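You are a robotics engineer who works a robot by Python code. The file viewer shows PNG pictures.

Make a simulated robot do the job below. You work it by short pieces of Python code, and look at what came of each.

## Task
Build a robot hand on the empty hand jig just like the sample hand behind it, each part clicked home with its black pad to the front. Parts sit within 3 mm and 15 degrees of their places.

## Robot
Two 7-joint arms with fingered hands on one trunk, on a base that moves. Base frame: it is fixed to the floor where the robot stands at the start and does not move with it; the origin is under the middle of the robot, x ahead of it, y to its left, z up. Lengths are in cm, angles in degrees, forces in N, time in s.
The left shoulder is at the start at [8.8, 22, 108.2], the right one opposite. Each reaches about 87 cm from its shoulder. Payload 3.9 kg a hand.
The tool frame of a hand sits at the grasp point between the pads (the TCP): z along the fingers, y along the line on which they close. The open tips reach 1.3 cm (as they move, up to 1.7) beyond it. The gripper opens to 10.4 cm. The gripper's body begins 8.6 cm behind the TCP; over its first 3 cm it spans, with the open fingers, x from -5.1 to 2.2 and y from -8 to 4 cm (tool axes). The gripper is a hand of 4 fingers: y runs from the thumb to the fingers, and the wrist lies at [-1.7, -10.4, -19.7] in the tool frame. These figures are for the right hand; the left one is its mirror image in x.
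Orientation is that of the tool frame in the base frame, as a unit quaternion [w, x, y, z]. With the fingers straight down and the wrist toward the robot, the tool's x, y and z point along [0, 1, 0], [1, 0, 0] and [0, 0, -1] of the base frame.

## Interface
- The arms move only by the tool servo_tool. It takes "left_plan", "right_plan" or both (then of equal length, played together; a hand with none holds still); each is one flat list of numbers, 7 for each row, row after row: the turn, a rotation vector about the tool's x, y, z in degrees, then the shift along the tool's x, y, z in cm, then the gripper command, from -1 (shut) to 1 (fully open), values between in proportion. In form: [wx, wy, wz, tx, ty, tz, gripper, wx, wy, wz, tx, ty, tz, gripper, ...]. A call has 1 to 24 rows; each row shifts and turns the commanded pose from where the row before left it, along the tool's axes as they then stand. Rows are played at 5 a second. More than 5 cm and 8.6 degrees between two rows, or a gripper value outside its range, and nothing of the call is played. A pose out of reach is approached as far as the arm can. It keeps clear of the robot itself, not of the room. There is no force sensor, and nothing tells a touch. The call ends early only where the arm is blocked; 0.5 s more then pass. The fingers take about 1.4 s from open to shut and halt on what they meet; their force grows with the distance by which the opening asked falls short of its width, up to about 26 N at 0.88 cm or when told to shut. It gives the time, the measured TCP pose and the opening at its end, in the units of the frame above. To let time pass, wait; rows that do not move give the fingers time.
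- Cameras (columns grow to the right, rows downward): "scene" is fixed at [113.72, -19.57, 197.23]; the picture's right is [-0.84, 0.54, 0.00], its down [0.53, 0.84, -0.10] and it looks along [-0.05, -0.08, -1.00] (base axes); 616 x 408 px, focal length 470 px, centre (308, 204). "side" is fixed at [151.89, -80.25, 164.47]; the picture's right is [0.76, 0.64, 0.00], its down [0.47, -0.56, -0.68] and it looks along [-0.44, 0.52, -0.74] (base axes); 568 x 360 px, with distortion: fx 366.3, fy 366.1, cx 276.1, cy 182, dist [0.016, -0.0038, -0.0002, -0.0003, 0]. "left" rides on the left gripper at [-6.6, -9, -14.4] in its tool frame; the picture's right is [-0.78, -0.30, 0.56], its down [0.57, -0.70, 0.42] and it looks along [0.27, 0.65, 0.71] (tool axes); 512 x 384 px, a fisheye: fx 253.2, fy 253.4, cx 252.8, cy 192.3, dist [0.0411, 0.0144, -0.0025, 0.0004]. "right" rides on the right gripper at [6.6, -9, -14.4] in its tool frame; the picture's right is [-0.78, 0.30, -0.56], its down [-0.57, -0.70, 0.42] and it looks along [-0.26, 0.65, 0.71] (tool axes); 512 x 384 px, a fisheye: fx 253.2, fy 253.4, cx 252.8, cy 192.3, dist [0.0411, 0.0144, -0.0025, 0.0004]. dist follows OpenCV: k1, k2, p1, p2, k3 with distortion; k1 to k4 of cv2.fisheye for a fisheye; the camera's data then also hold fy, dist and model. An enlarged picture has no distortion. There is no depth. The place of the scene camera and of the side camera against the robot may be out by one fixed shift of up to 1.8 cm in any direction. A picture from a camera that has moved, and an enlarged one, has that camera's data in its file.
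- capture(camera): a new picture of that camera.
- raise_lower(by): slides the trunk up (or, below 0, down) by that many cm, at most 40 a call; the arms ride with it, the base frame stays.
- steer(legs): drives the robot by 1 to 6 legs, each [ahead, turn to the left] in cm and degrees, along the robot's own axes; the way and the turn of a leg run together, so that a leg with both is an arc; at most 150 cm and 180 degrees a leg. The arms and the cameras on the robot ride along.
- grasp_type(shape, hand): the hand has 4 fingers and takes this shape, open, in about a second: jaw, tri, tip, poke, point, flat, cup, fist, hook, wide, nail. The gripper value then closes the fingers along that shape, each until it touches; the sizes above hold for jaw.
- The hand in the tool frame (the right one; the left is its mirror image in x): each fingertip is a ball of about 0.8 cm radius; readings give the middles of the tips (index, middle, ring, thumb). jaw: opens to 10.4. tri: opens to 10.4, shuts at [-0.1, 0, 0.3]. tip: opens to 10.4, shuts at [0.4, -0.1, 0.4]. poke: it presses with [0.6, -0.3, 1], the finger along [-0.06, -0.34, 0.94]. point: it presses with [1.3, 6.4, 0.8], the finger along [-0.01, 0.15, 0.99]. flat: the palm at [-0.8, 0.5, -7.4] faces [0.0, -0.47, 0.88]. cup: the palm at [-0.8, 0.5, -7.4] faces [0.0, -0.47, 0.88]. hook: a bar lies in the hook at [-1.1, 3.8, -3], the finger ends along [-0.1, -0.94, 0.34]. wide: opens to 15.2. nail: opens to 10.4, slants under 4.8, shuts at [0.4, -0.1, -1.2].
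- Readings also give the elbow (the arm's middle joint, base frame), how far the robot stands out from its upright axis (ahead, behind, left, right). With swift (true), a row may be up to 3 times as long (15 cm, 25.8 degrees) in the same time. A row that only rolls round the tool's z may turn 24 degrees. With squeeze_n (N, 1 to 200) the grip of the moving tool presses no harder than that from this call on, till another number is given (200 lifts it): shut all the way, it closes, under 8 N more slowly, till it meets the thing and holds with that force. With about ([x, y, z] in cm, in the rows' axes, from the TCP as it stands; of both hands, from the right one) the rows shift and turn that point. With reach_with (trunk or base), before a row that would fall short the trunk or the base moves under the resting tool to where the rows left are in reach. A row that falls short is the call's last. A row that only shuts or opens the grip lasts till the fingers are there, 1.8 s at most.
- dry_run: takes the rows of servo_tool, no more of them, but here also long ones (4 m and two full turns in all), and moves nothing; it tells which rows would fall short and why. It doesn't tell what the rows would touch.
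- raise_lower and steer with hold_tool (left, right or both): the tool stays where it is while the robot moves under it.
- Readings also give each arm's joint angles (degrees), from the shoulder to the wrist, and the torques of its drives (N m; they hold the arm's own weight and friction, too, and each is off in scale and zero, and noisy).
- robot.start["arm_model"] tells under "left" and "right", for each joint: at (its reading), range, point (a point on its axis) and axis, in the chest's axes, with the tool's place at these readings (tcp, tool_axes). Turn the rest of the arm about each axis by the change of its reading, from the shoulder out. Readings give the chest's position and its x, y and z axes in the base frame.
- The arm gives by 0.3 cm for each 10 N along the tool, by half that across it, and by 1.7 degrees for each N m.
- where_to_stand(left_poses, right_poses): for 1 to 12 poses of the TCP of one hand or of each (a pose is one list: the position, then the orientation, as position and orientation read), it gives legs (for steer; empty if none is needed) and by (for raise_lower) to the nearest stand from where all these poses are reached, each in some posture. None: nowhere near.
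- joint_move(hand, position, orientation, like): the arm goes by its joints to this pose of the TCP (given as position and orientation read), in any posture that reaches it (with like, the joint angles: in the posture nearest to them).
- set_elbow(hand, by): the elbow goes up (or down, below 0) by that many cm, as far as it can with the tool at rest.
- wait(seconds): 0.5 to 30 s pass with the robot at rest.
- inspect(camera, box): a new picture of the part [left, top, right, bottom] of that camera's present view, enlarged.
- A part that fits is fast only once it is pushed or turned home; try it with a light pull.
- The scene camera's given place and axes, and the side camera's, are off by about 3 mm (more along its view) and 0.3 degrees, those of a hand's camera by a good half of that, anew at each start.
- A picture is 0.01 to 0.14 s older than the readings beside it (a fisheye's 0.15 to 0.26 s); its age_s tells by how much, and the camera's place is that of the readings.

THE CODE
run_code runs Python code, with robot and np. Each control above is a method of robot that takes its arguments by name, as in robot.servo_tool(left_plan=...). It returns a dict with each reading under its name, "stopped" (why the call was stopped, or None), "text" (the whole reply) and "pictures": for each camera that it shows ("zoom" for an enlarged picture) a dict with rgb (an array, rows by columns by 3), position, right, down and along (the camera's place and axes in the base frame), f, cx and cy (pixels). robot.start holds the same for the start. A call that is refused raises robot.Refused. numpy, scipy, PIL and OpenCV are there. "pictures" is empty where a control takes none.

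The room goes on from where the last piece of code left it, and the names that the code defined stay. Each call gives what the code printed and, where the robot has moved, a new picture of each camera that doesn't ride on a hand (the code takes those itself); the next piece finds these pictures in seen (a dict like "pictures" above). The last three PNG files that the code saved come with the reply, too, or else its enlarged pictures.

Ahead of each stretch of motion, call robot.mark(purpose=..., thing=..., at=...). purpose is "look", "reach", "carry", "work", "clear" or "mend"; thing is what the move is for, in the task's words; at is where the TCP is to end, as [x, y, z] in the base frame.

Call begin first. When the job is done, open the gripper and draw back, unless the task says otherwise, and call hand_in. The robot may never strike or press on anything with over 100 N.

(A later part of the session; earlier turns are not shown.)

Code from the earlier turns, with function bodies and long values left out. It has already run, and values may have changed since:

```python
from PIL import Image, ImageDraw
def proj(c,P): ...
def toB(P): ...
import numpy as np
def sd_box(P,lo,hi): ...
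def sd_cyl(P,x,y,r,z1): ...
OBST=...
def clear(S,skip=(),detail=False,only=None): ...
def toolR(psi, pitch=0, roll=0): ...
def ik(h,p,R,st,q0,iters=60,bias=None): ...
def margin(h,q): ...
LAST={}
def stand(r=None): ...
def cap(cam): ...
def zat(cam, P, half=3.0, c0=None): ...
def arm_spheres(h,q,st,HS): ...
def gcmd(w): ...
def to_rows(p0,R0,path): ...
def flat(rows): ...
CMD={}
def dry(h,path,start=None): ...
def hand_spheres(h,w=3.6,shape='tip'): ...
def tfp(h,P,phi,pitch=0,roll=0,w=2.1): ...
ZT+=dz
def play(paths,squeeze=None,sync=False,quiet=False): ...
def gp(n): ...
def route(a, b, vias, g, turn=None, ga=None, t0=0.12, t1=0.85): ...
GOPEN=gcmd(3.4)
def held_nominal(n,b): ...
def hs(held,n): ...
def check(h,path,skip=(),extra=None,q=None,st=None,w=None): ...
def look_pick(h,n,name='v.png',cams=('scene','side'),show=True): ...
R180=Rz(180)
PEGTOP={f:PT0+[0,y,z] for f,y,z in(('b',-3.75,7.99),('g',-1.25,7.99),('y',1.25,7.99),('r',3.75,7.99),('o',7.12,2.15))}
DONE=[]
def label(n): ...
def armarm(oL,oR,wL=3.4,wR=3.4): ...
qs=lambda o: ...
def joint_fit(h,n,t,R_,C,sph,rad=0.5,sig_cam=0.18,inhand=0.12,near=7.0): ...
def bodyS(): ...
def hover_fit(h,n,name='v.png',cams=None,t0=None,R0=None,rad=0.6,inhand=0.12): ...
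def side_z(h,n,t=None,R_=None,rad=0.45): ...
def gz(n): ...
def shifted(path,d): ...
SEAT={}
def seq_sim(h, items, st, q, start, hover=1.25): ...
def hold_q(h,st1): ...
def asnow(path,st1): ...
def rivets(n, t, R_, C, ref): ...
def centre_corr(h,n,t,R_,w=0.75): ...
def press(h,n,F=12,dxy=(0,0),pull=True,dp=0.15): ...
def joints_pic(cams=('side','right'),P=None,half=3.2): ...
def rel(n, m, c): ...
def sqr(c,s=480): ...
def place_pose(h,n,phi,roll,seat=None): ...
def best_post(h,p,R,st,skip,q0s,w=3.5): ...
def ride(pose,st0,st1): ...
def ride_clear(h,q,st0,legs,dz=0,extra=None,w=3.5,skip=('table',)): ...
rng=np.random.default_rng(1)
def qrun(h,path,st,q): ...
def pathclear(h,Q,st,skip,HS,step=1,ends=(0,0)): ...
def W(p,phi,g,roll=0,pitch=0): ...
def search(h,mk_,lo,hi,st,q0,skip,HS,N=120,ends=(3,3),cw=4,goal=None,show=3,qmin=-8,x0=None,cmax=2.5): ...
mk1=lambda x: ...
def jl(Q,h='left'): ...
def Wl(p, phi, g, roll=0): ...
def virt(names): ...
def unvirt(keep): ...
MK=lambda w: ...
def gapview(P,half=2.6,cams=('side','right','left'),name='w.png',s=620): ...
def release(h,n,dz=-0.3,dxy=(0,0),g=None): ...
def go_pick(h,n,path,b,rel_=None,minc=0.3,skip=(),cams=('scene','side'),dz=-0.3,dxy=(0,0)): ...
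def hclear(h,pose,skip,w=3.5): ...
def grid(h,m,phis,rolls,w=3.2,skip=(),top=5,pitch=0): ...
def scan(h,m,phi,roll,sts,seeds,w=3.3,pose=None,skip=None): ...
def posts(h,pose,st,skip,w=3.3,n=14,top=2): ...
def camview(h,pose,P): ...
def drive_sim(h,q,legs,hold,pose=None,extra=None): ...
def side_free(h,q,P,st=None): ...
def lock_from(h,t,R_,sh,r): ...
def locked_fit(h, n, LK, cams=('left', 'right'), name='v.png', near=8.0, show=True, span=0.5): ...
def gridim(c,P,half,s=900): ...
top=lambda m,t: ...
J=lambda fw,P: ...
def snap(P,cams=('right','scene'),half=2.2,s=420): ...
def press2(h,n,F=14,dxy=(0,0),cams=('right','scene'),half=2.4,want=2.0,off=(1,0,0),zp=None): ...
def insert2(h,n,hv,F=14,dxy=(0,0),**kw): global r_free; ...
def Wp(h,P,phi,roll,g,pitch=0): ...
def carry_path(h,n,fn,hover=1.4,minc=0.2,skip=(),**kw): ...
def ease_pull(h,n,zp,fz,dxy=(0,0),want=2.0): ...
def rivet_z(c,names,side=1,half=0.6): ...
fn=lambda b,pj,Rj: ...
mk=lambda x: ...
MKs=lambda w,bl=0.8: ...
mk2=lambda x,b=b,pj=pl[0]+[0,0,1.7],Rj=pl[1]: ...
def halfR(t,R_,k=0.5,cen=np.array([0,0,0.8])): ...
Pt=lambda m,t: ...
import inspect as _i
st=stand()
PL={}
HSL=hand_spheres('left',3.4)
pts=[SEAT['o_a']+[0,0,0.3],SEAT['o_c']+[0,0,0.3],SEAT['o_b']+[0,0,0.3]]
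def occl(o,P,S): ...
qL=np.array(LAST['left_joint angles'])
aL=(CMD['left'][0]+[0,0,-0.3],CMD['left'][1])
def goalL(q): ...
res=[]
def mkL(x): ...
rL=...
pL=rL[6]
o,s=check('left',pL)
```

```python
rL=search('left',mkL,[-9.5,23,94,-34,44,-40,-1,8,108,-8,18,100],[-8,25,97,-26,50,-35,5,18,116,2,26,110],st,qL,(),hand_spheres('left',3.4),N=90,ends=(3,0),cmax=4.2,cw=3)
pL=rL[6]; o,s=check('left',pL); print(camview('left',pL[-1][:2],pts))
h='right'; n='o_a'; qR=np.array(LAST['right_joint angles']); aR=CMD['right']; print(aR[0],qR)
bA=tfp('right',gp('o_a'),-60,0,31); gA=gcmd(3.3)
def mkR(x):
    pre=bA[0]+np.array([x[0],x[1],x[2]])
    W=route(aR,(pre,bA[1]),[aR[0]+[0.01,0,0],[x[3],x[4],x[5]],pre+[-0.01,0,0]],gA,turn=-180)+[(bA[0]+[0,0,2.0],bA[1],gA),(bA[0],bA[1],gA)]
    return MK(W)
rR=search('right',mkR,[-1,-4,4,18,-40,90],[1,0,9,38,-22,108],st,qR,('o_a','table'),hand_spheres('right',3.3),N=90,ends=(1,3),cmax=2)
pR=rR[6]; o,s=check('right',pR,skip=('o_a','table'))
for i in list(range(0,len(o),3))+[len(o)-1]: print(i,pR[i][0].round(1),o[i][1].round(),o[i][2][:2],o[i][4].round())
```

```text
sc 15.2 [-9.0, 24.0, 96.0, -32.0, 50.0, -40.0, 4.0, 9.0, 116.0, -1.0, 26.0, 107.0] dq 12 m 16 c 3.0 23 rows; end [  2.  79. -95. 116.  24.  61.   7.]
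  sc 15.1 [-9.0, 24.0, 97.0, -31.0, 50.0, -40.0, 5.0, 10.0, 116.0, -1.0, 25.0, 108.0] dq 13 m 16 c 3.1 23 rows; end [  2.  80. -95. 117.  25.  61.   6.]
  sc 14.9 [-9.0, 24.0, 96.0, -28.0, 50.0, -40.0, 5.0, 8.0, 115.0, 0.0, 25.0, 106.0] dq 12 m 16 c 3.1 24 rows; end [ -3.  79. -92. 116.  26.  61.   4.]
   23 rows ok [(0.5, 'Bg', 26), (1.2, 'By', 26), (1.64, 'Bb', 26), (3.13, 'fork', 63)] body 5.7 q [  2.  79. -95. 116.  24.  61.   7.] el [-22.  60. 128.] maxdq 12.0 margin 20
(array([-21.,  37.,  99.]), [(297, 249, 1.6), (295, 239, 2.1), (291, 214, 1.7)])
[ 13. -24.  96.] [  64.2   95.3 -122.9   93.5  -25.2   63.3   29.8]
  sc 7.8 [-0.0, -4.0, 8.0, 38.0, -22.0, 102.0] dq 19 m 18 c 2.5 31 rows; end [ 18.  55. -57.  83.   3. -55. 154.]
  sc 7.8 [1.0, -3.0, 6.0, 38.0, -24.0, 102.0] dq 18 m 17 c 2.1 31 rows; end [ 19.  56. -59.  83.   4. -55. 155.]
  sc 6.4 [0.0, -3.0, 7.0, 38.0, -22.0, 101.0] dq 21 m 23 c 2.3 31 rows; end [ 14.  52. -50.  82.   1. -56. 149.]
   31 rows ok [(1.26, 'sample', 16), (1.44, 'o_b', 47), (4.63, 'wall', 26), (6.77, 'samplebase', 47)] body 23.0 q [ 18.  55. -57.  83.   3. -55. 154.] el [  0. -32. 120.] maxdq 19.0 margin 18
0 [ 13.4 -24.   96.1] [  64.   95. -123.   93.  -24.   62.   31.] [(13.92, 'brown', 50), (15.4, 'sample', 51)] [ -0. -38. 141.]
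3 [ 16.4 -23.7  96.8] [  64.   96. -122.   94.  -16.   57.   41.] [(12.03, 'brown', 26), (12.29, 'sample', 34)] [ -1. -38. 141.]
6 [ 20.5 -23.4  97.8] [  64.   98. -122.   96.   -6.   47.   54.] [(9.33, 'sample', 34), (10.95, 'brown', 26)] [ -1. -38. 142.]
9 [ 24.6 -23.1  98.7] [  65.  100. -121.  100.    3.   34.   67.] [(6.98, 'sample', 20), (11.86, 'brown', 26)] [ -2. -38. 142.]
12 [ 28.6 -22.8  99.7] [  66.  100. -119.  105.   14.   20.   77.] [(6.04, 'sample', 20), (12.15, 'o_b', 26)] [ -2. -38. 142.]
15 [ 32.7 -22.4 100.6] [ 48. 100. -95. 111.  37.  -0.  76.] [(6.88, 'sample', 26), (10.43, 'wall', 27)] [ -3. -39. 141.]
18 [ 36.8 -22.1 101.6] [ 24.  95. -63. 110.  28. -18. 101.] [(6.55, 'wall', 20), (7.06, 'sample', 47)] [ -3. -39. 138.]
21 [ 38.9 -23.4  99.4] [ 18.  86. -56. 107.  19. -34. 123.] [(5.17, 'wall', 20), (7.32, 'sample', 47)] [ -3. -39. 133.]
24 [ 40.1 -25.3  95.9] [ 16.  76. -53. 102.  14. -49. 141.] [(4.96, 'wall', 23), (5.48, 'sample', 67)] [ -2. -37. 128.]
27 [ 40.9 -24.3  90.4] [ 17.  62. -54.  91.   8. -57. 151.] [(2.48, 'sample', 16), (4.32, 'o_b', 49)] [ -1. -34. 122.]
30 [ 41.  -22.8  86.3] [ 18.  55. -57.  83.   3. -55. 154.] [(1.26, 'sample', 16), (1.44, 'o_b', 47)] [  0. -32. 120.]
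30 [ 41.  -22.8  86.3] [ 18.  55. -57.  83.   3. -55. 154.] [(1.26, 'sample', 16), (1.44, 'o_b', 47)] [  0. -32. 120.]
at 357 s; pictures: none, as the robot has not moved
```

```python
def mkR(x):
    b=tfp('right',gp('o_a'),x[6],0,31)
    pre=b[0]+np.array([x[0],x[1],x[2]])
    W=route(aR,(pre,b[1]),[aR[0]+[0.01,0,0],[x[3],x[4],x[5]],pre+[-0.01,0,0]],gA,turn=180)+[(b[0]+[0,0,2.0],b[1],gA),(b[0],b[1],gA)]
    return MK(W)
rR=search('right',mkR,[-1,-4,4,16,-40,90,-61],[1,0,9,38,-20,112,-56],st,qR,('o_a','table'),hand_spheres('right',3.3),N=120,ends=(1,3),cmax=2)
pR=rR[6]; o,s=check('right',pR,skip=('o_a','table'))
for i in list(range(0,len(o),3))+[len(o)-1]: print(i,pR[i][0].round(1),o[i][1].round(),o[i][2][:2],o[i][4].round())
print(dry('right',pR,CMD['right']))
```

```text
sc 16.2 [0.0, -4.0, 6.0, 16.0, -37.0, 107.0, -59.0] dq 6 m 18 c 2.0 28 rows; end [  71.   57. -120.   76. -146.   42.   -6.]
  sc 16.2 [1.0, -4.0, 5.0, 16.0, -33.0, 108.0, -58.0] dq 7 m 18 c 2.0 28 rows; end [  71.   57. -121.   76. -146.   41.   -5.]
  sc 16.2 [1.0, -4.0, 6.0, 16.0, -35.0, 106.0, -58.0] dq 7 m 18 c 2.0 28 rows; end [  72.   56. -122.   76. -146.   41.   -5.]
   28 rows ok [(-0.82, 'sample', 15), (1.41, 'o_b', 47), (4.56, 'wall', 26), (6.78, 'samplebase', 47)] body 25.8 q [  71.   57. -120.   76. -146.   42.   -6.] el [ 14. -26. 134.] maxdq 6.0 margin 18
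0 [ 13.1 -24.5  96.4] [  65.   95. -123.   93.  -27.   65.   30.] [(14.44, 'brown', 50), (15.87, 'sample', 52)] [  0. -38. 141.]
3 [ 13.9 -27.9  99.6] [  72.   94. -122.   88.  -40.   78.   28.] [(16.37, 'sample', 53), (17.95, 'brown', 50)] [  1. -37. 142.]
6 [ 15.  -32.6 103.8] [  80.   94. -121.   86.  -58.   90.   20.] [(15.56, 'wall', 16), (17.95, 'sample', 54)] [  1. -37. 143.]
9 [ 16.8 -36.2 106.9] [  86.   96. -120.   90.  -77.   96.    9.] [(14.24, 'wall', 15), (18.96, 'sample', 64)] [  1. -37. 145.]
12 [ 21.9 -34.3 103.9] [  86.   87. -120.   92.  -89.   90.    4.] [(11.53, 'wall', 15), (12.7, 'sample', 64)] [  5. -35. 144.]
15 [ 27.1 -32.3 100.8] [  86.   80. -121.   93. -102.   81.   -1.] [(7.87, 'sample', 65), (10.95, 'wall', 15)] [  8. -33. 143.]
18 [ 32.3 -30.2  97.7] [  85.   75. -122.   93. -117.   69.   -6.] [(5.0, 'sample', 65), (9.65, 'card', 16)] [ 10. -31. 142.]
21 [ 37.5 -28.2  94.5] [  82.   71. -123.   90. -132.   53.  -10.] [(4.06, 'sample', 16), (8.58, 'wall', 26)] [ 11. -30. 140.]
24 [ 41.  -24.7  90. ] [  76.   64. -122.   82. -144.   41.   -9.] [(2.02, 'sample', 15), (4.37, 'o_b', 49)] [ 13. -28. 137.]
27 [ 41.  -22.8  86.3] [  71.   57. -120.   76. -146.   42.   -6.] [(-0.82, 'sample', 15), (1.41, 'o_b', 47)] [ 14. -26. 134.]
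27 [ 41.  -22.8  86.3] [  71.   57. -120.   76. -146.   42.   -6.] [(-0.82, 'sample', 15), (1.41, 'o_b', 47)] [ 14. -26. 134.]
True
at 357 s; pictures: scene, side
```

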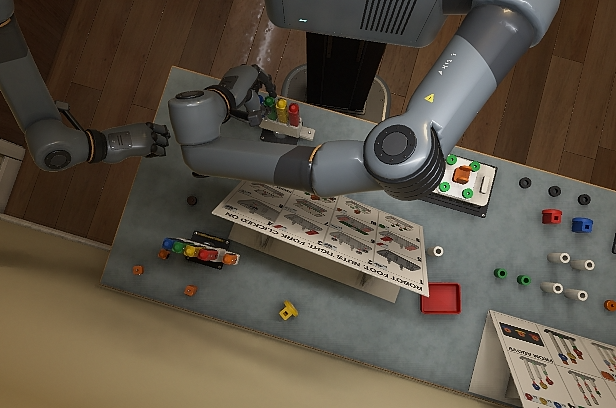

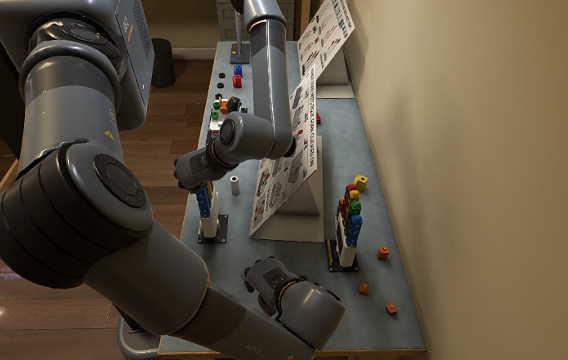

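```python
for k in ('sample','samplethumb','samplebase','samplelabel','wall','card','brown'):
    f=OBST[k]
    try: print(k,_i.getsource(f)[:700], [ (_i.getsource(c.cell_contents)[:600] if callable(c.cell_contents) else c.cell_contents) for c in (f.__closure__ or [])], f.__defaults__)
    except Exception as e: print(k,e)
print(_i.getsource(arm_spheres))
S=arm_spheres('right',o[-1][1],st,hand_spheres('right',3.3))[0]; print(S[11:17].round(1)); print(S[17+46:17+52].round(1))
c=zat('side',np.array([33,-10,100.]),14); c2=zat('scene',np.array([36,-14,95.]),12)
Image.fromarray(np.hstack([sqr(c,800),sqr(c2,800)])).save('v.png')
```

```text
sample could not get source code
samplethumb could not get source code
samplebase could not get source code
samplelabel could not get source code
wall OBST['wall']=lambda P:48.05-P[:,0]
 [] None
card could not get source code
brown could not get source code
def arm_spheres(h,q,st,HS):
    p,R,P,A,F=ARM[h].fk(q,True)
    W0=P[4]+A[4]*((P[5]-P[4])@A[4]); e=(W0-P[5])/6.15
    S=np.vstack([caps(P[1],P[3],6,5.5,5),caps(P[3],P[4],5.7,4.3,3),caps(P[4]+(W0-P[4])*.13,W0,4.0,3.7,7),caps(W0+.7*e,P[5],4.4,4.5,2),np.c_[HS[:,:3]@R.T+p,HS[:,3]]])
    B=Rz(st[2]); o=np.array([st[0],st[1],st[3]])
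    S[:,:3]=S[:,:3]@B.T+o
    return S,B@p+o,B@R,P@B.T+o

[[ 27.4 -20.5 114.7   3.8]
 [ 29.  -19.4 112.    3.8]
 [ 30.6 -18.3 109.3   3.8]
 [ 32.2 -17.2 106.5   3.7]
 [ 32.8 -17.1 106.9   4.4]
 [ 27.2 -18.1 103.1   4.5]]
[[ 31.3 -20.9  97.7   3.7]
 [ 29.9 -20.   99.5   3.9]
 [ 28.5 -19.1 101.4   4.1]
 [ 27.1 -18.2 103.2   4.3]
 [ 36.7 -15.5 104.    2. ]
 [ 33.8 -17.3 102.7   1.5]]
at 357 s; pictures: v.png
```

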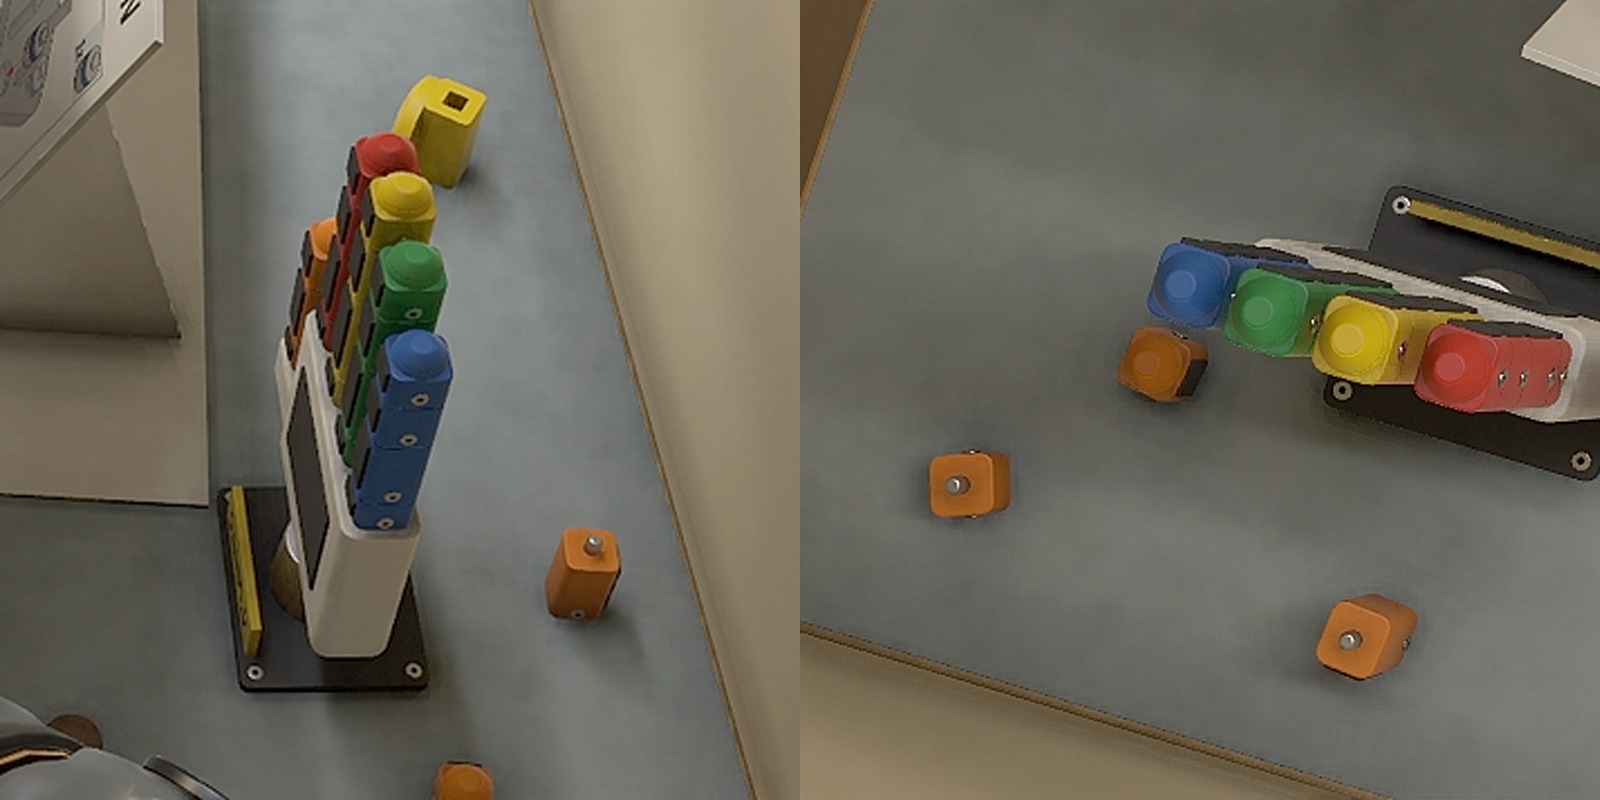

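```python
def unsq(c,x,y,s=800): H,W=c['rgb'].shape[:2]; return np.array([(x+.5)*H/s-.5+(W-H)//2,(y+.5)*H/s-.5])
from scipy.optimize import least_squares
TOPS=[]
for a_,b_ in [((417,343),(381,289)),((410,255),(458,314)),((402,184),(547,340)),((388,145),(645,364))]:
    r_=least_squares(lambda P:np.r_[proj(c,P)[0]-unsq(c,*a_),proj(c2,P)[0]-unsq(c2,*b_)],[32,-10,106.]); TOPS.append(r_.x); print(r_.x.round(2),np.abs(r_.fun).max().round(1))
for P in ([32.4,-16,105],[32.4,-16,95],[32.4,-12,112],[36,-10,100],[29,-10,100]): print(P,OBST['sample'](np.array([P],float)).round(2))
```

```text
[ 32.35 -12.12 106.01] 2.1
[ 32.31  -9.66 107.37] 2.2
[ 32.3   -7.17 107.94] 1.3
[ 32.27  -4.8  107.2 ] 0.3
[32.4, -16, 105] [2.5]
[32.4, -16, 95] [2.5]
[32.4, -12, 112] [3.98]
[36, -10, 100] [2.3]
[29, -10, 100] [2.]
at 357 s; pictures: none, as the robot has not moved
```

```python
OBST_sample_old=OBST['sample']
def mk_sample(T_):
    def f(P):
        d=sd_box(P,[31.0,-13.65,86],[33.6,0.2,97.3])
        for t in T_: d=np.minimum(d,np.minimum(sd_box(P,[t[0]-1.12,t[1]-1.05,90],[t[0]+1.0,t[1]+1.05,t[2]-0.65]),np.maximum(sd_cyl(P,t[0],t[1],0.75,t[2]+0.05),90-P[:,2])))
        return d
    return f
OBST['sample']=mk_sample([t.copy() for t in TOPS])
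HSR=hand_spheres('right',3.3)
for phi in (-69,-64,-59,-54):
  for roll in (31,35,38):
    b=tfp('right',gp('o_a'),phi,0,roll); hc=hclear('right',b,('o_a','table'),3.3)[:2]; S=np.c_[HSR[:,:3]@b[1].T+b[0],HSR[:,3]]; far=np.linalg.norm(S[:,:3]-gp('o_a'),axis=1)>3.4
    out=[]
    for q0 in ([71,57,-120,76,-146,42,-6],[58,62,-98,77,-149,47,-18],[46,64,-81,78,-154,50,-26],[18,55,-57,83,3,-55,154]):
        q,ok=ik('right',*b,st,np.array(q0,float),100); S_=arm_spheres('right',q,st,HSR)[0]; out.append((clear(S_[:17],skip=('table',),detail=True)[0][0],round(margin('right',q))))
    print(phi,roll,hc,'table %.2f'%(S[far,2]-S[far,3]-ZT).min(),out)
```

```text
-69 31 [(-0.25, 'sample', 49), (1.62, 'o_b', 29)] table 1.23 [(-1.53, 26), (-0.5, 18), (-0.5, 12), (-0.51, 14)]
-69 35 [(0.86, 'sample', 49), (1.45, 'o_b', 29)] table 0.87 [(-2.07, 19), (-0.85, 13), (0.06, 7), (0.6, 10)]
-69 38 [(1.32, 'o_b', 29), (1.53, 'sample', 47)] table 0.57 [(-2.36, 14), (-1.11, 8), (-0.14, 4), (1.41, 7)]
-64 31 [(0.95, 'sample', 49), (1.51, 'o_b', 29)] table 1.23 [(-0.92, 22), (0.34, 16), (0.7, 11), (0.69, 17)]
-64 35 [(1.38, 'o_b', 29), (1.78, 'sample', 50)] table 0.87 [(-1.28, 15), (0.08, 10), (1.08, 6), (1.79, 12)]
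-64 38 [(1.27, 'o_b', 29), (1.51, 'sample', 50)] table 0.57 [(-1.48, 10), (-0.1, 6), (0.96, 2), (2.6, 8)]
-59 31 [(1.42, 'o_b', 30), (2.06, 'sample', 50)] table 1.23 [(-0.19, 18), (1.24, 13), (1.91, 10), (1.9, 19)]
-59 35 [(1.35, 'o_b', 29), (1.72, 'sample', 50)] table 0.87 [(-0.44, 11), (1.07, 8), (2.16, 5), (3.0, 14)]
-59 38 [(1.27, 'o_b', 29), (1.71, 'sample', 50)] table 0.57 [(-0.53, 6), (0.98, 3), (0.78, 3), (3.8, 10)]
-54 31 [(1.32, 'o_b', 30), (1.87, 'sample', 50)] table 1.23 [(0.59, 14), (2.19, 11), (3.1, 9), (3.1, 21)]
-54 35 [(1.27, 'o_b', 30), (1.86, 'sample', 50)] table 0.87 [(0.43, 7), (2.1, 5), (3.31, 3), (4.2, 16)]
-54 38 [(1.24, 'o_b', 30), (2.11, 'sample', 50)] table 0.57 [(-0.49, 2), (-0.27, 2), (-0.95, 3), (5.01, 12)]
at 357 s; pictures: none, as the robot has not moved
```

```python
keep=virt(['o_a'])
grid('right','o_c',range(-8,10,3),range(40,64,3),w=3.2,top=6)
for phi,roll in [(1,54),(-2,54),(3,50)]:
    b,pl=place_pose('right','o_c',phi,roll)
    print(phi,roll,hclear('right',b,('o_c',),3.2)[:4],hclear('right',pl,(),3.4)[:3])
    print('  pick',posts('right',b,st,('o_c',),top=4,n=24)); print('  place',posts('right',pl,st,(),top=3))
unvirt(keep); keep=virt(['o_a','o_c'])
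grid('right','o_b',range(72,93,3),range(0,36,4),w=3.4,top=5)
for phi,roll in [(81,13),(81,25)]:
    b,pl=place_pose('right','o_b',phi,roll)
    print(phi,roll,hclear('right',b,('o_b',),3.4)[:4],hclear('right',pl,(),3.4)[:3])
    print('  pick',posts('right',b,st,('o_b',),top=4,n=24)); print('  place',posts('right',pl,st,(),top=3))
unvirt(keep); print(OBST.keys(),DONE)
```

```text
o_c (np.float64(0.89), -2, 55, [(1.03, 'wall', 3), (1.09, 'sample', 50), (2.41, 'o_b', 36)], np.float64(0.59))
o_c (0.87, 1, 55, [(0.87, 'wall', 3), (1.57, 'sample', 50), (2.69, 'o_b', 36)], np.float64(0.59))
o_c (0.73, 1, 52, [(0.73, 'sample', 50), (0.87, 'wall', 3), (3.12, 'o_b', 36)], np.float64(0.88))
o_c (0.72, 4, 52, [(0.72, 'wall', 3), (1.23, 'sample', 50), (3.4, 'o_b', 36)], np.float64(0.88))
o_c (0.71, 4, 55, [(0.71, 'wall', 3), (2.07, 'sample', 50), (3.01, 'o_b', 36)], np.float64(0.59))
o_c (0.62, -5, 55, [(0.62, 'sample', 50), (1.21, 'wall', 3), (2.2, 'o_b', 36)], np.float64(0.59))
1 54 [(0.67, 'table', 20), (0.87, 'wall', 3), (1.29, 'sample', 50), (2.83, 'o_b', 36)] [(1.4, 'palm', 9), (1.79, 'Br', 9), (2.24, 'Bo', 9)]
  pick [(np.float64(6.0), (7.02, 'sample'), [20, 44, -45, 52, -31, 27, 148], 24), (6.0, (7.02, 'sample'), [58, 53, -109, 50, -138, -30, -54], 26), (5.8, (3.8, 'sample'), [30, 55, -55, 67, 138, -18, -5], 26)]
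  place [(6.0, (8.0, 'card'), [76, 9, -107, 96, 119, -89, -51], 26), (3.5, (1.51, 'card'), [80, 5, -121, 76, -54, 86, 106], 26)]
-2 54 [(0.67, 'table', 20), (0.81, 'sample', 50), (1.03, 'wall', 3), (2.57, 'o_b', 36)] [(1.52, 'palm', 9), (1.9, 'Br', 9), (2.24, 'Bo', 33)]
  pick [(6.0, (4.72, 'sample'), [32, 57, -77, 70, 42, 13, 100], 68), (6.0, (6.45, 'sample'), [56, 55, -105, 54, -137, -26, -57], 27), (6.0, (4.1, 'sample'), [36, 58, -82, 72, 55, 14, 91], 65), (np.float64(5.1), (3.33, 'sample'), [32, 57, -59, 69, 142, -13, -5], 22)]
  place [(2.8, (0.76, 'card'), [78, 7, -119, 76, -55, 86, 108], 28)]
3 50 [(0.49, 'sample', 50), (0.77, 'wall', 3), (1.07, 'table', 20), (3.52, 'samplebase', 32)] [(1.33, 'palm', 9), (1.71, 'Br', 9), (2.24, 'Bo', 9)]
  pick [(6.0, (6.77, 'sample'), [23, 48, -53, 54, -27, 24, 147], 25), (6.0, (6.56, 'wall'), [62, 53, -115, 52, -136, -28, -56], 28), (np.float64(5.1), (3.22, 'sample'), [67, 0, 124, 56, -20, -71, -46], 23)]
  place [(6.0, (8.9, 'card'), [75, 11, -105, 100, 115, -88, -52], 27), (4.3, (2.35, 'card'), [82, 6, -121, 80, -54, 83, 104], 26)]
o_b (np.float64(1.71), 72, 12, [(1.73, 'samplebase', 8), (2.95, 'sample', 9), (4.35, 'wall', 17)], np.float64(1.41))
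o_b (1.7, 72, 8, [(1.7, 'samplebase', 8), (2.96, 'sample', 9), (4.86, 'wall', 17)], np.float64(1.43))
o_b (1.68, 72, 4, [(1.68, 'samplebase', 8), (2.94, 'sample', 8), (5.39, 'wall', 17)], np.float64(1.45))
o_b (np.float64(1.68), 72, 16, [(1.75, 'samplebase', 9), (2.95, 'sample', 9), (3.87, 'wall', 17)], np.float64(1.38))
o_b (1.65, 72, 0, [(1.65, 'samplebase', 8), (2.46, 'sample', 0), (5.95, 'wall', 17)], np.float64(1.45))
81 13 [(0.12, 'table', 9), (1.44, 'samplebase', 8), (2.56, 'sample', 9), (4.21, 'wall', 34)] [(0.92, 'Bo', 33), (1.4, 'palm', 33), (1.8, 'Br', 33)]
  pick [(6.0, (5.06, 'wall'), [56, 52, -119, 41, 6, 55, 72], 28), (6.0, (4.04, 'wall'), [44, 54, -65, 52, 127, -58, -74], 37), (np.float64(1.7), (1.15, 'wall'), [70, 40, -140, 34, -156, -60, -101], 7)]
  place [(5.8, (3.82, 'card'), [87, 36, -120, 110, -55, 51, 86], 27), (np.float64(5.6), (10.16, 'card'), [109, 23, -123, 124, 144, -34, -89], 20), (np.float64(4.9), (10.16, 'card'), [129, -3, -136, 112, -152, -37, -139], 11)]
81 25 [(0.12, 'table', 9), (1.37, 'wall', 49), (1.47, 'samplebase', 8), (2.54, 'sample', 9)] [(0.94, 'Bo', 33), (1.41, 'palm', 33), (1.8, 'Br', 33)]
  pick []
  place [(5.4, (3.41, 'card'), [90, 27, -122, 103, -50, 57, 93], 25)]
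dict_keys(['table', 'wall', 'card', 'cardrib', 'cardbase', 'card2', 'sample', 'samplethumb', 'samplebase', 'samplelabel', 'signal', 'brown', 'tube1', 'tube2', 'gtube1', 'gtube2', 'tubes', 'signals', 'ring', 'scrap', 'footplate', 'foot', 'fork', 'posts', 'jig', 'o_a', 'o_b', 'o_c', 'palm', 'Bb', 'Bg', 'Br', 'By']) ['b_d', 'g_d', 'r_c', 'y_a', 'b_c', 'g_c', 'r_b', 'b_b', 'y_c', 'r_d', 'y_d', 'g_a', 'r_a', 'y_b', 'b_a', 'g_b']
at 357 s; pictures: none, as the robot has not moved
```

```python
bA=tfp('right',gp('o_a'),-60,0,33)
def mkR(x):
    pre=bA[0]+np.array([x[0],x[1],x[2]])
    mid=(np.array([x[3],x[4],x[5]]),toolR(x[6],x[7],x[8]))
    W=route(aR,mid,[],gA,turn=x[6]-120)+route(mid,(pre,bA[1]),[],gA,turn=-60-x[6])[1:]+[(bA[0]+[0,0,2.0],bA[1],gA),(bA[0],bA[1],gA)]
    return MK(W)
rR=search('right',mkR,[-2,-4,4,20,-36,90,0,-15,-10],[1,0,9,40,-20,108,60,25,40],st,qR,('o_a','table'),HSR,N=220,ends=(1,3),cmax=2.5,cw=3,goal=lambda q:-20*(q[5]>0))
pR=rR[6]; o,s=check('right',pR,skip=('o_a','table'))
for i in list(range(0,len(o),2))+[len(o)-1]: print(i,pR[i][0].round(1),o[i][1].round(),o[i][2][:2],o[i][4].round())
print(robot.dry_run(right_plan=flat(to_rows(*CMD['right'],[pR[i] for i in np.unique(np.round(np.linspace(0,len(pR)-1,24)).astype(int))])))['text'][:900])
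```

```text
sc 14.3 [-0.0, -3.0, 5.0, 28.0, -33.0, 90.0, 50.0, -4.0, -10.0] dq 10 m 24 c 3.3 32 rows; end [  9.  45. -39.  81.  -5. -54. 143.]
  sc 14.3 [-0.0, -3.0, 4.0, 26.0, -33.0, 90.0, 52.0, -7.0, -10.0] dq 9 m 24 c 3.5 32 rows; end [ 10.  48. -43.  81.  -3. -54. 146.]
  sc 14.3 [-1.0, -4.0, 5.0, 25.0, -36.0, 90.0, 48.0, -10.0, -10.0] dq 9 m 18 c 3.3 32 rows; end [ 15.  54. -53.  82.   0. -54. 154.]
   32 rows ok [(1.41, 'o_b', 46), (1.87, 'sample', 67), (4.63, 'wall', 26), (6.77, 'brown', 15)] body 19.9 q [  9.  45. -39.  81.  -5. -54. 143.] el [ -3. -30. 115.] maxdq 10.0 margin 24
0 [ 13.5 -24.3  95.8] [  64.   95. -123.   93.  -24.   62.   30.] [(13.83, 'brown', 26), (15.97, 'sample', 51)] [ -0. -38. 141.]
2 [ 15.5 -25.5  95. ] [  61.   96. -122.   92.  -17.   57.   30.] [(12.34, 'brown', 26), (15.01, 'sample', 37)] [ -1. -38. 141.]
4 [ 18.6 -27.4  93.8] [  58.   96. -121.   91.   -6.   49.   30.] [(10.82, 'brown', 26), (13.9, 'sample', 37)] [ -1. -38. 140.]
6 [ 21.8 -29.4  92.5] [  55.   96. -119.   91.    5.   39.   31.] [(10.68, 'brown', 23), (14.05, 'sample', 35)] [ -1. -38. 140.]
8 [ 25.  -31.4  91.3] [  52.   94. -116.   92.   17.   28.   31.] [(11.92, 'brown', 23), (13.32, 'o_b', 23)] [ -1. -38. 139.]
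10 [ 28.  -33.   90.2] [  49.   92. -110.   93.   30.   16.   31.] [(11.8, 'o_b', 20), (14.24, 'sample', 20)] [ -0. -38. 138.]
12 [ 29.6 -32.4  90.1] [  48.   91. -107.   94.   38.    8.   38.] [(10.7, 'o_b', 22), (12.83, 'wall', 34)] [  0. -38. 138.]
14 [ 31.  -31.5  90.2] [ 42.  90. -96.  96.  46.  -1.  43.] [(10.02, 'o_b', 23), (11.3, 'wall', 34)] [ -0. -38. 137.]
16 [ 32.4 -30.6  90.3] [ 29.  88. -78.  96.  44.  -9.  56.] [(9.67, 'o_b', 25), (10.29, 'wall', 27)] [ -1. -39. 134.]
18 [ 33.8 -29.7  90.4] [ 19.  84. -65.  95.  38. -16.  72.] [(9.06, 'wall', 20), (9.27, 'o_b', 26)] [ -2. -39. 132.]
20 [ 35.3 -28.8  90.5] [ 12.  80. -55.  95.  30. -23.  89.] [(7.81, 'wall', 20), (8.45, 'sample', 67)] [ -3. -38. 130.]
22 [ 36.7 -27.9  90.6] [  7.  74. -47.  94.  23. -31. 104.] [(6.93, 'wall', 20), (7.02, 'sample', 67)] [ -4. -38. 127.]
24 [ 38.1 -26.9  90.7] [  5.  67. -41.  94.  15. -40. 118.] [(5.76, 'o_b', 50), (6.0, 'sample', 67)] [ -5. -37. 124.]
26 [ 39.5 -26.   90.8] [  4.  59. -37.  93.   7. -50. 130.] [(5.0, 'sample', 67), (5.08, 'o_b', 50)] [ -5. -35. 120.]
28 [ 40.6 -24.4  89.7] [  6.  51. -37.  88.  -0. -56. 140.] [(3.29, 'sample', 67), (3.79, 'o_b', 49)] [ -4. -32. 117.]
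30 [ 40.9 -23.   86.8] [  8.  46. -39.  82.  -4. -55. 142.] [(1.59, 'o_b', 47), (1.96, 'sample', 67)] [ -4. -30. 116.]
31 [ 41.  -22.8  86.2] [  9.  45. -39.  81.  -5. -54. 143.] [(1.41, 'o_b', 46), (1.87, 'sample', 67)] [ -3. -30. 115.]
every row is in reach
right fingertips at the last pose, as now bent (base frame): [[153.1, -38.4, 86.3], [148.9, -41.0, 89.7], [147.5, -42.5, 89.4], [148.4, -36.6, 86.4]]
at 357 s; pictures: scene, side
```

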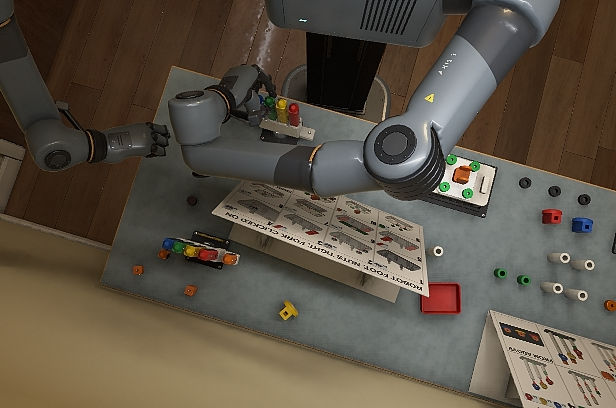

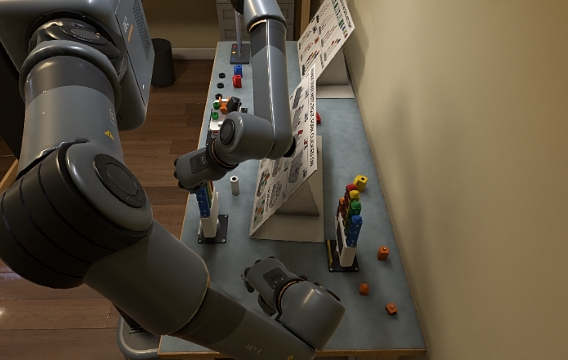

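```python
qLp=rL[5][-1]
for m,phi,roll,q0 in [('o_a',-60,33,[59,25,-96,110,95,-87,-60]),('o_c',1,54,[76,9,-107,96,119,-89,-51]),('o_b',81,13,[109,23,-123,124,144,-34,-89])]:
    b,pl=place_pose('right',m,phi,roll); q,ok=ik('right',*pl,st,np.array(q0,float),200)
    S,_,_,P=arm_spheres('right',q,st,hand_spheres('right',2.1)); PL[m]=(b,pl,q,S)
    oc=pL[-1][0]+pL[-1][1]@np.array([-6.6,-9,-14.4])
    print(m,ok,q.round(),'armarm',armarm([qLp],[q]),'left view',round(occl(oc,SEAT[m]+[0,0,0.3],S),1),'scene view',round(occl(cap('scene')['position'],SEAT[m]+[0,0,0.3],S),1),'el',P[3].round())
h='left'
aL=(CMD['left'][0]+[0,0,-0.25],CMD['left'][1]); pL=mkL(rL[1]); o,s=check('left',pL)
if s[0]=='ok' and dry('left',pL,CMD['left']):
    p,R=CMD['left']; p=p+[0,0,-0.25]
    robot.mark(purpose='clear',thing=label('g_b'),at=list(toB(pL[-1][0])))
    play({'left':[(p,R,-1),(p,R,GOPEN)]},quiet=True)
    play({'left':pL})
    Cc=gapview(np.array([0.3,-1.5,104.8]),4.0,('right','left','side'),'w.png',640)
```

```text
o_a True [ 59.  23. -96. 109.  96. -88. -59.] armarm 6.5 left view 0.2 scene view -1.6 el [ 14. -12. 123.]
o_c True [  76.    9. -107.   96.  119.  -89.  -51.] armarm 5.6 left view 0.5 scene view 0.3 el [ 16.  -3. 129.]
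o_b True [ 109.   23. -123.  124.  144.  -34.  -89.] armarm 10.0 left view 0.9 scene view -2.3 el [ 17.  -5. 147.]
   23 rows ok [(0.51, 'Bg', 26), (1.2, 'By', 26), (1.67, 'Bb', 26), (3.13, 'fork', 63)] body 5.7 q [  2.  79. -95. 116.  24.  61.   7.] el [-22.  60. 128.] maxdq 12.0 margin 20
t=363.9 left p [-8.92 23.68 96.51] err (array([-0.16, -0.06,  0.07]), array([0.05, 0.19, 0.08])) w 3.24 q [  2.  80. -96. 117.  24.  61.   7.] el [-22.  60. 128.] st [-22.31   9.59   7.65 136.26] [(5.47, 'foot', 53), (6.49, 'fork', 53), (8.53, 'table', 50)]
at 364 s; pictures: scene, side, w.png
```

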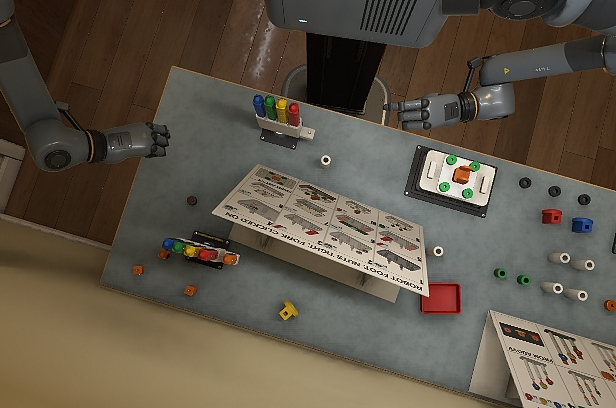

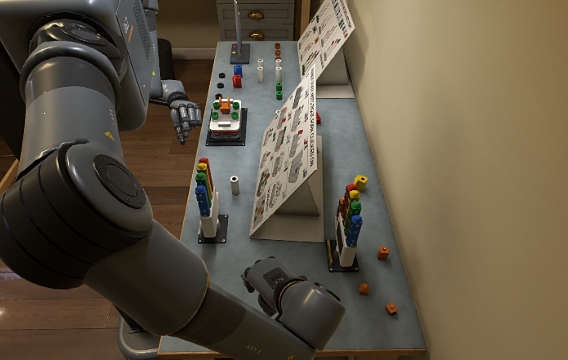

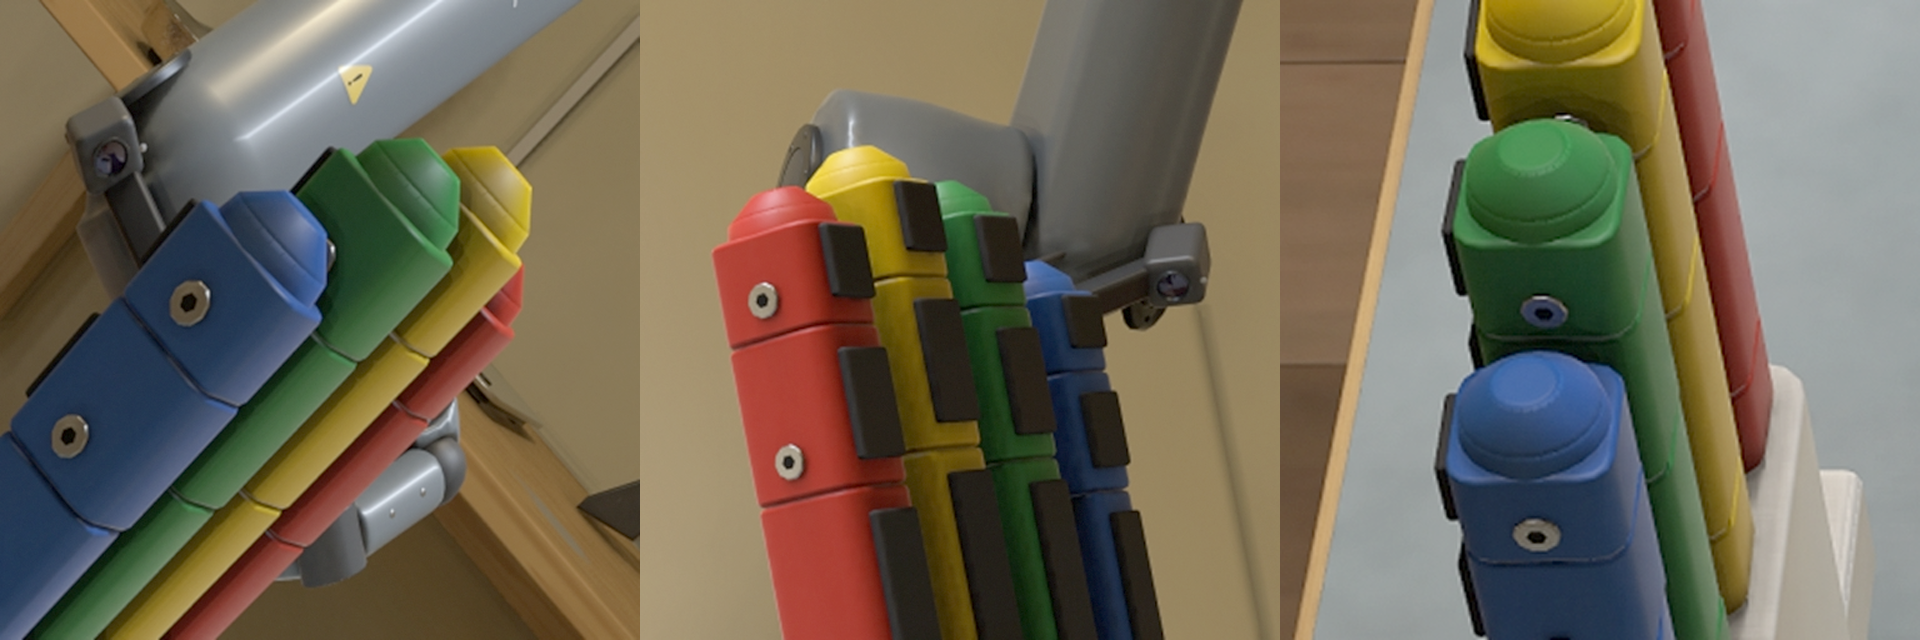

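```python
h='right'; n='o_a'; st=stand(); qR=np.array(LAST['right_joint angles'])
rR=search('right',mkR,[-1,-4,4,22,-34,93,35,-10,-10],[1,-2,6,32,-26,97,60,10,10],st,qR,('o_a','table'),HSR,N=80,ends=(1,3),cmax=2.5,cw=3,goal=lambda q:-20*(q[5]>0))
pR=rR[6]; o,s=check('right',pR,skip=('o_a','table')); qA=o[-1][1]
hdA=held_nominal('o_a',bA); HSc=np.vstack([hand_spheres('right',2.1),hs(hdA,'o_a')])
def carryA(x,b,pj,Rj):
    up=b[0]+[0,-0.8,2.6]
    m1=(np.array([x[0],x[1],x[2]]),toolR(x[3],x[4],x[5])); m2=(np.array([x[6],x[7],x[8]]),toolR(x[9],x[10],x[11])); pre=(pj+[x[12],x[13],x[14]],Rj)
    W=[(b[0],b[1],-1),(up,b[1],-1)]+route((up,b[1]),m1,[],-1,turn=x[3]+60)[1:]+route(m1,m2,[],-1,turn=x[9]-x[3])[1:]+route(m2,pre,[],-1,turn=180-x[9])[1:]+[(pj+[0,0.3,1.5],Rj,-1),(pj,Rj,-1)]
    return MK(W)
Rj=R180@hdA[1].T; pj=PEGTOP['o']+[0,0,1.6]-Rj@hdA[0]
loA=[18,-34,95,0,-10,0, -2,-12,104,100,-10,0, -1,1,5]; hiA=[36,-20,114,80,25,40, 12,8,118,170,25,40, 3,4,16]
rC=search('right',lambda x:carryA(x,bA,pj,Rj),loA,hiA,st,qA,('o_a','table'),HSc,N=420,ends=(3,4),cmax=2.5,cw=4,goal=lambda q:-15*(q[5]>0))
pC=rC[6]; o2,s2=check('right',pC,skip=('o_a','table'),extra=hs(hdA,'o_a'),w=2.1,q=qA)
for i in list(range(0,len(o2),3))+[len(o2)-1]: print(i,pC[i][0].round(1),o2[i][1].round(),o2[i][2][:2],o2[i][4].round())
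```

```text
sc 14.7 [0.0, -2.0, 6.0, 29.0, -27.0, 96.0, 39.0, -1.0, -4.0] dq 10 m 20 c 3.4 31 rows; end [ 14.  53. -50.  83.  -0. -54. 152.]
  sc 14.7 [-0.0, -4.0, 5.0, 30.0, -27.0, 95.0, 51.0, 0.0, -7.0] dq 10 m 24 c 3.7 31 rows; end [ 12.  50. -46.  82.  -2. -54. 148.]
  sc 14.7 [-0.0, -2.0, 5.0, 30.0, -27.0, 95.0, 45.0, -1.0, -8.0] dq 8 m 18 c 3.3 31 rows; end [ 15.  54. -53.  83.   0. -54. 154.]
   31 rows ok [(1.41, 'o_b', 46), (1.87, 'sample', 67), (4.6, 'wall', 26), (6.77, 'samplebase', 47)] body 22.2 q [ 14.  53. -50.  83.  -0. -54. 152.] el [ -1. -32. 118.] maxdq 10.0 margin 20
  sc 6.9 [30.0, -28.0, 95.0, 36.0, -10.0, 0.0, 6.0, 7.0, 115.0, 150.0, 17.0, 24.0, 3.0, 2.0, 6.0] dq 15 m 18 c 1.9 41 rows; end [  71.   23. -102.  112.  105.  -80.  -59.]
  sc 5.4 [32.0, -26.0, 95.0, 19.0, -10.0, 6.0, 8.0, 2.0, 117.0, 147.0, 16.0, 31.0, 3.0, 3.0, 9.0] dq 16 m 19 c 1.6 42 rows; end [ 66.  24. -99. 112. 101. -84. -58.]
  sc 5.2 [23.0, -27.0, 96.0, 40.0, -10.0, 1.0, 7.0, 8.0, 118.0, 143.0, 10.0, 32.0, 3.0, 3.0, 7.0] dq 16 m 15 c 3.0 41 rows; end [  77.   21. -106.  111.  110.  -74.  -61.]
   41 rows ok [(0.85, 'palm', 71), (1.24, 'Br', 71), (1.9, 'card', 37), (1.96, 'o_b', 47)] body 12.2 q [  71.   23. -102.  112.  105.  -80.  -59.] el [ 17. -10. 128.] maxdq 15.0 margin 18
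0 [ 40.9 -23.1  87.2] [ 13.  54. -50.  85.   1. -54. 151.] [(1.96, 'o_b', 47), (2.04, 'sample', 67)] [ -2. -32. 119.]
3 [ 39.6 -24.1  89.7] [ 12.  65. -51.  93.   8. -46. 139.] [(3.22, 'sample', 67), (3.45, 'o_b', 49)] [ -2. -35. 123.]
6 [ 37.4 -24.9  91. ] [ 16.  77. -58.  96.  21. -31. 117.] [(4.74, 'o_b', 50), (5.28, 'sample', 67)] [ -2. -38. 128.]
9 [ 35.2 -25.7  92.3] [ 28.  86. -72.  99.  39. -20.  88.] [(6.41, 'o_b', 71), (7.58, 'sample', 67)] [ -1. -38. 133.]
12 [ 33.  -26.5  93.6] [ 45.  91. -89. 103.  64. -16.  47.] [(7.52, 'o_b', 26), (9.14, 'wall', 27)] [  0. -38. 137.]
15 [ 30.8 -27.2  95. ] [ 54.  94. -94. 106.  89. -19.   3.] [(9.22, 'o_b', 25), (9.71, 'sample', 20)] [  0. -38. 140.]
18 [ 27.  -23.4  97.8] [ 54.  99. -89. 113. 113. -26. -36.] [(5.89, 'sample', 20), (11.57, 'brown', 26)] [ -2. -38. 142.]
21 [ 22.3 -16.7 101.5] [ 55. 101. -83. 119. 130. -39. -60.] [(3.79, 'sample', 36), (7.97, 'card', 20)] [ -2. -38. 143.]
24 [ 17.5 -10.  105.2] [ 59.  97. -79. 124. 135. -53. -69.] [(2.13, 'card', 34), (7.69, 'cardrib', 30)] [ -0. -38. 142.]
27 [ 12.8  -3.3 109. ] [ 64.  87. -76. 126. 138. -67. -70.] [(5.05, 'card', 54), (7.06, 'cardrib', 39)] [  5. -36. 140.]
30 [  8.1   3.4 112.7] [ 70.  69. -74. 124. 142. -79. -67.] [(7.15, 'By', 26), (7.38, 'Br', 26)] [ 11. -30. 138.]
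33 [  4.6   7.7 110.2] [ 75.  48. -80. 120. 135. -85. -64.] [(4.3, 'Br', 26), (5.5, 'By', 26)] [ 17. -21. 135.]
36 [  2.4   9.  100.3] [ 76.  28. -94. 114. 114. -85. -60.] [(2.56, 'Br', 26), (3.9, 'palm', 26)] [ 18. -12. 132.]
39 [-0.2  7.8 94.1] [  72.   23. -102.  112.  106.  -80.  -59.] [(1.11, 'palm', 71), (1.38, 'Br', 71)] [ 17. -10. 128.]
40 [-0.3  7.7 93.6] [  71.   23. -102.  112.  105.  -80.  -59.] [(0.85, 'palm', 71), (1.24, 'Br', 71)] [ 17. -10. 128.]
at 364 s; pictures: none, as the robot has not moved
```

```python
def go_pick2(h,n,path,b,k,minc=0.3,cams=('scene','side'),rel_=None,dz=-0.25,w=None):
    o,s=check(h,path,skip=(n,'table'),w=w)
    if not(s[0]=='ok' and s[1][0][0]>minc and dry(h,path,CMD[h])): print('NOT MOVED'); return None
    if rel_:
        p,R=CMD[h]; p=p+[0,0,dz]; robot.mark(purpose='clear',thing=label(rel_),at=list(toB(p+[0,0,4]))); play({h:[(p,R,-1),(p,R,GOPEN)]},quiet=True)
    robot.mark(purpose='reach',thing=label(n),at=list(toB(b[0])))
    r=play({h:path[:k]},quiet=True); q=np.array(r[h+'_joint angles']); print('mid q',q.round(),'planned',o[k-1][1].round())
    if np.abs(q-o[k-1][1]).max()>10:
        o2,s2=check(h,path[k:],skip=(n,'table'),w=w)
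        if not(s2[0]=='ok' and s2[1][0][0]>minc and s2[8]<20): print('HELD AT MID'); return None
    play({h:path[k:]}); return look_pick(h,n,cams=cams)
res_=go_pick2('right','o_a',pR,bA,22,minc=1.0)
```

```text
31 rows ok [(1.41, 'o_b', 46), (1.87, 'sample', 67), (4.6, 'wall', 26), (6.77, 'samplebase', 47)] body 22.2 q [ 14.  53. -50.  83.  -0. -54. 152.] el [ -1. -32. 118.] maxdq 10.0 margin 20
mid q [ 15.  82. -57. 101.  19. -31. 117.] planned [ 14.  82. -55. 101.  19. -31. 115.]
t=371.0 right p [ 41.01 -22.75  86.26] err (array([0.06, 0.08, 0.03]), array([ 0.01, -0.13, -0.04])) w 3.35 q [ 14.  53. -51.  83.  -0. -54. 152.] el [ -1. -32. 118.] st [-22.31   9.59   7.65 136.24] [(0.18, 'table', 26), (0.35, 'o_a', 50), (1.45, 'o_b', 47)]
hand cam: link off map [0.02 0.13] yaw -68.5/-69.1 [(('right', 166, 0.77), 0.12)] tips in link frame [[2.54, 0.45, 1.05], [-2.19, -0.24, 1.14]]
at 371 s; pictures: scene, side, v.png
```

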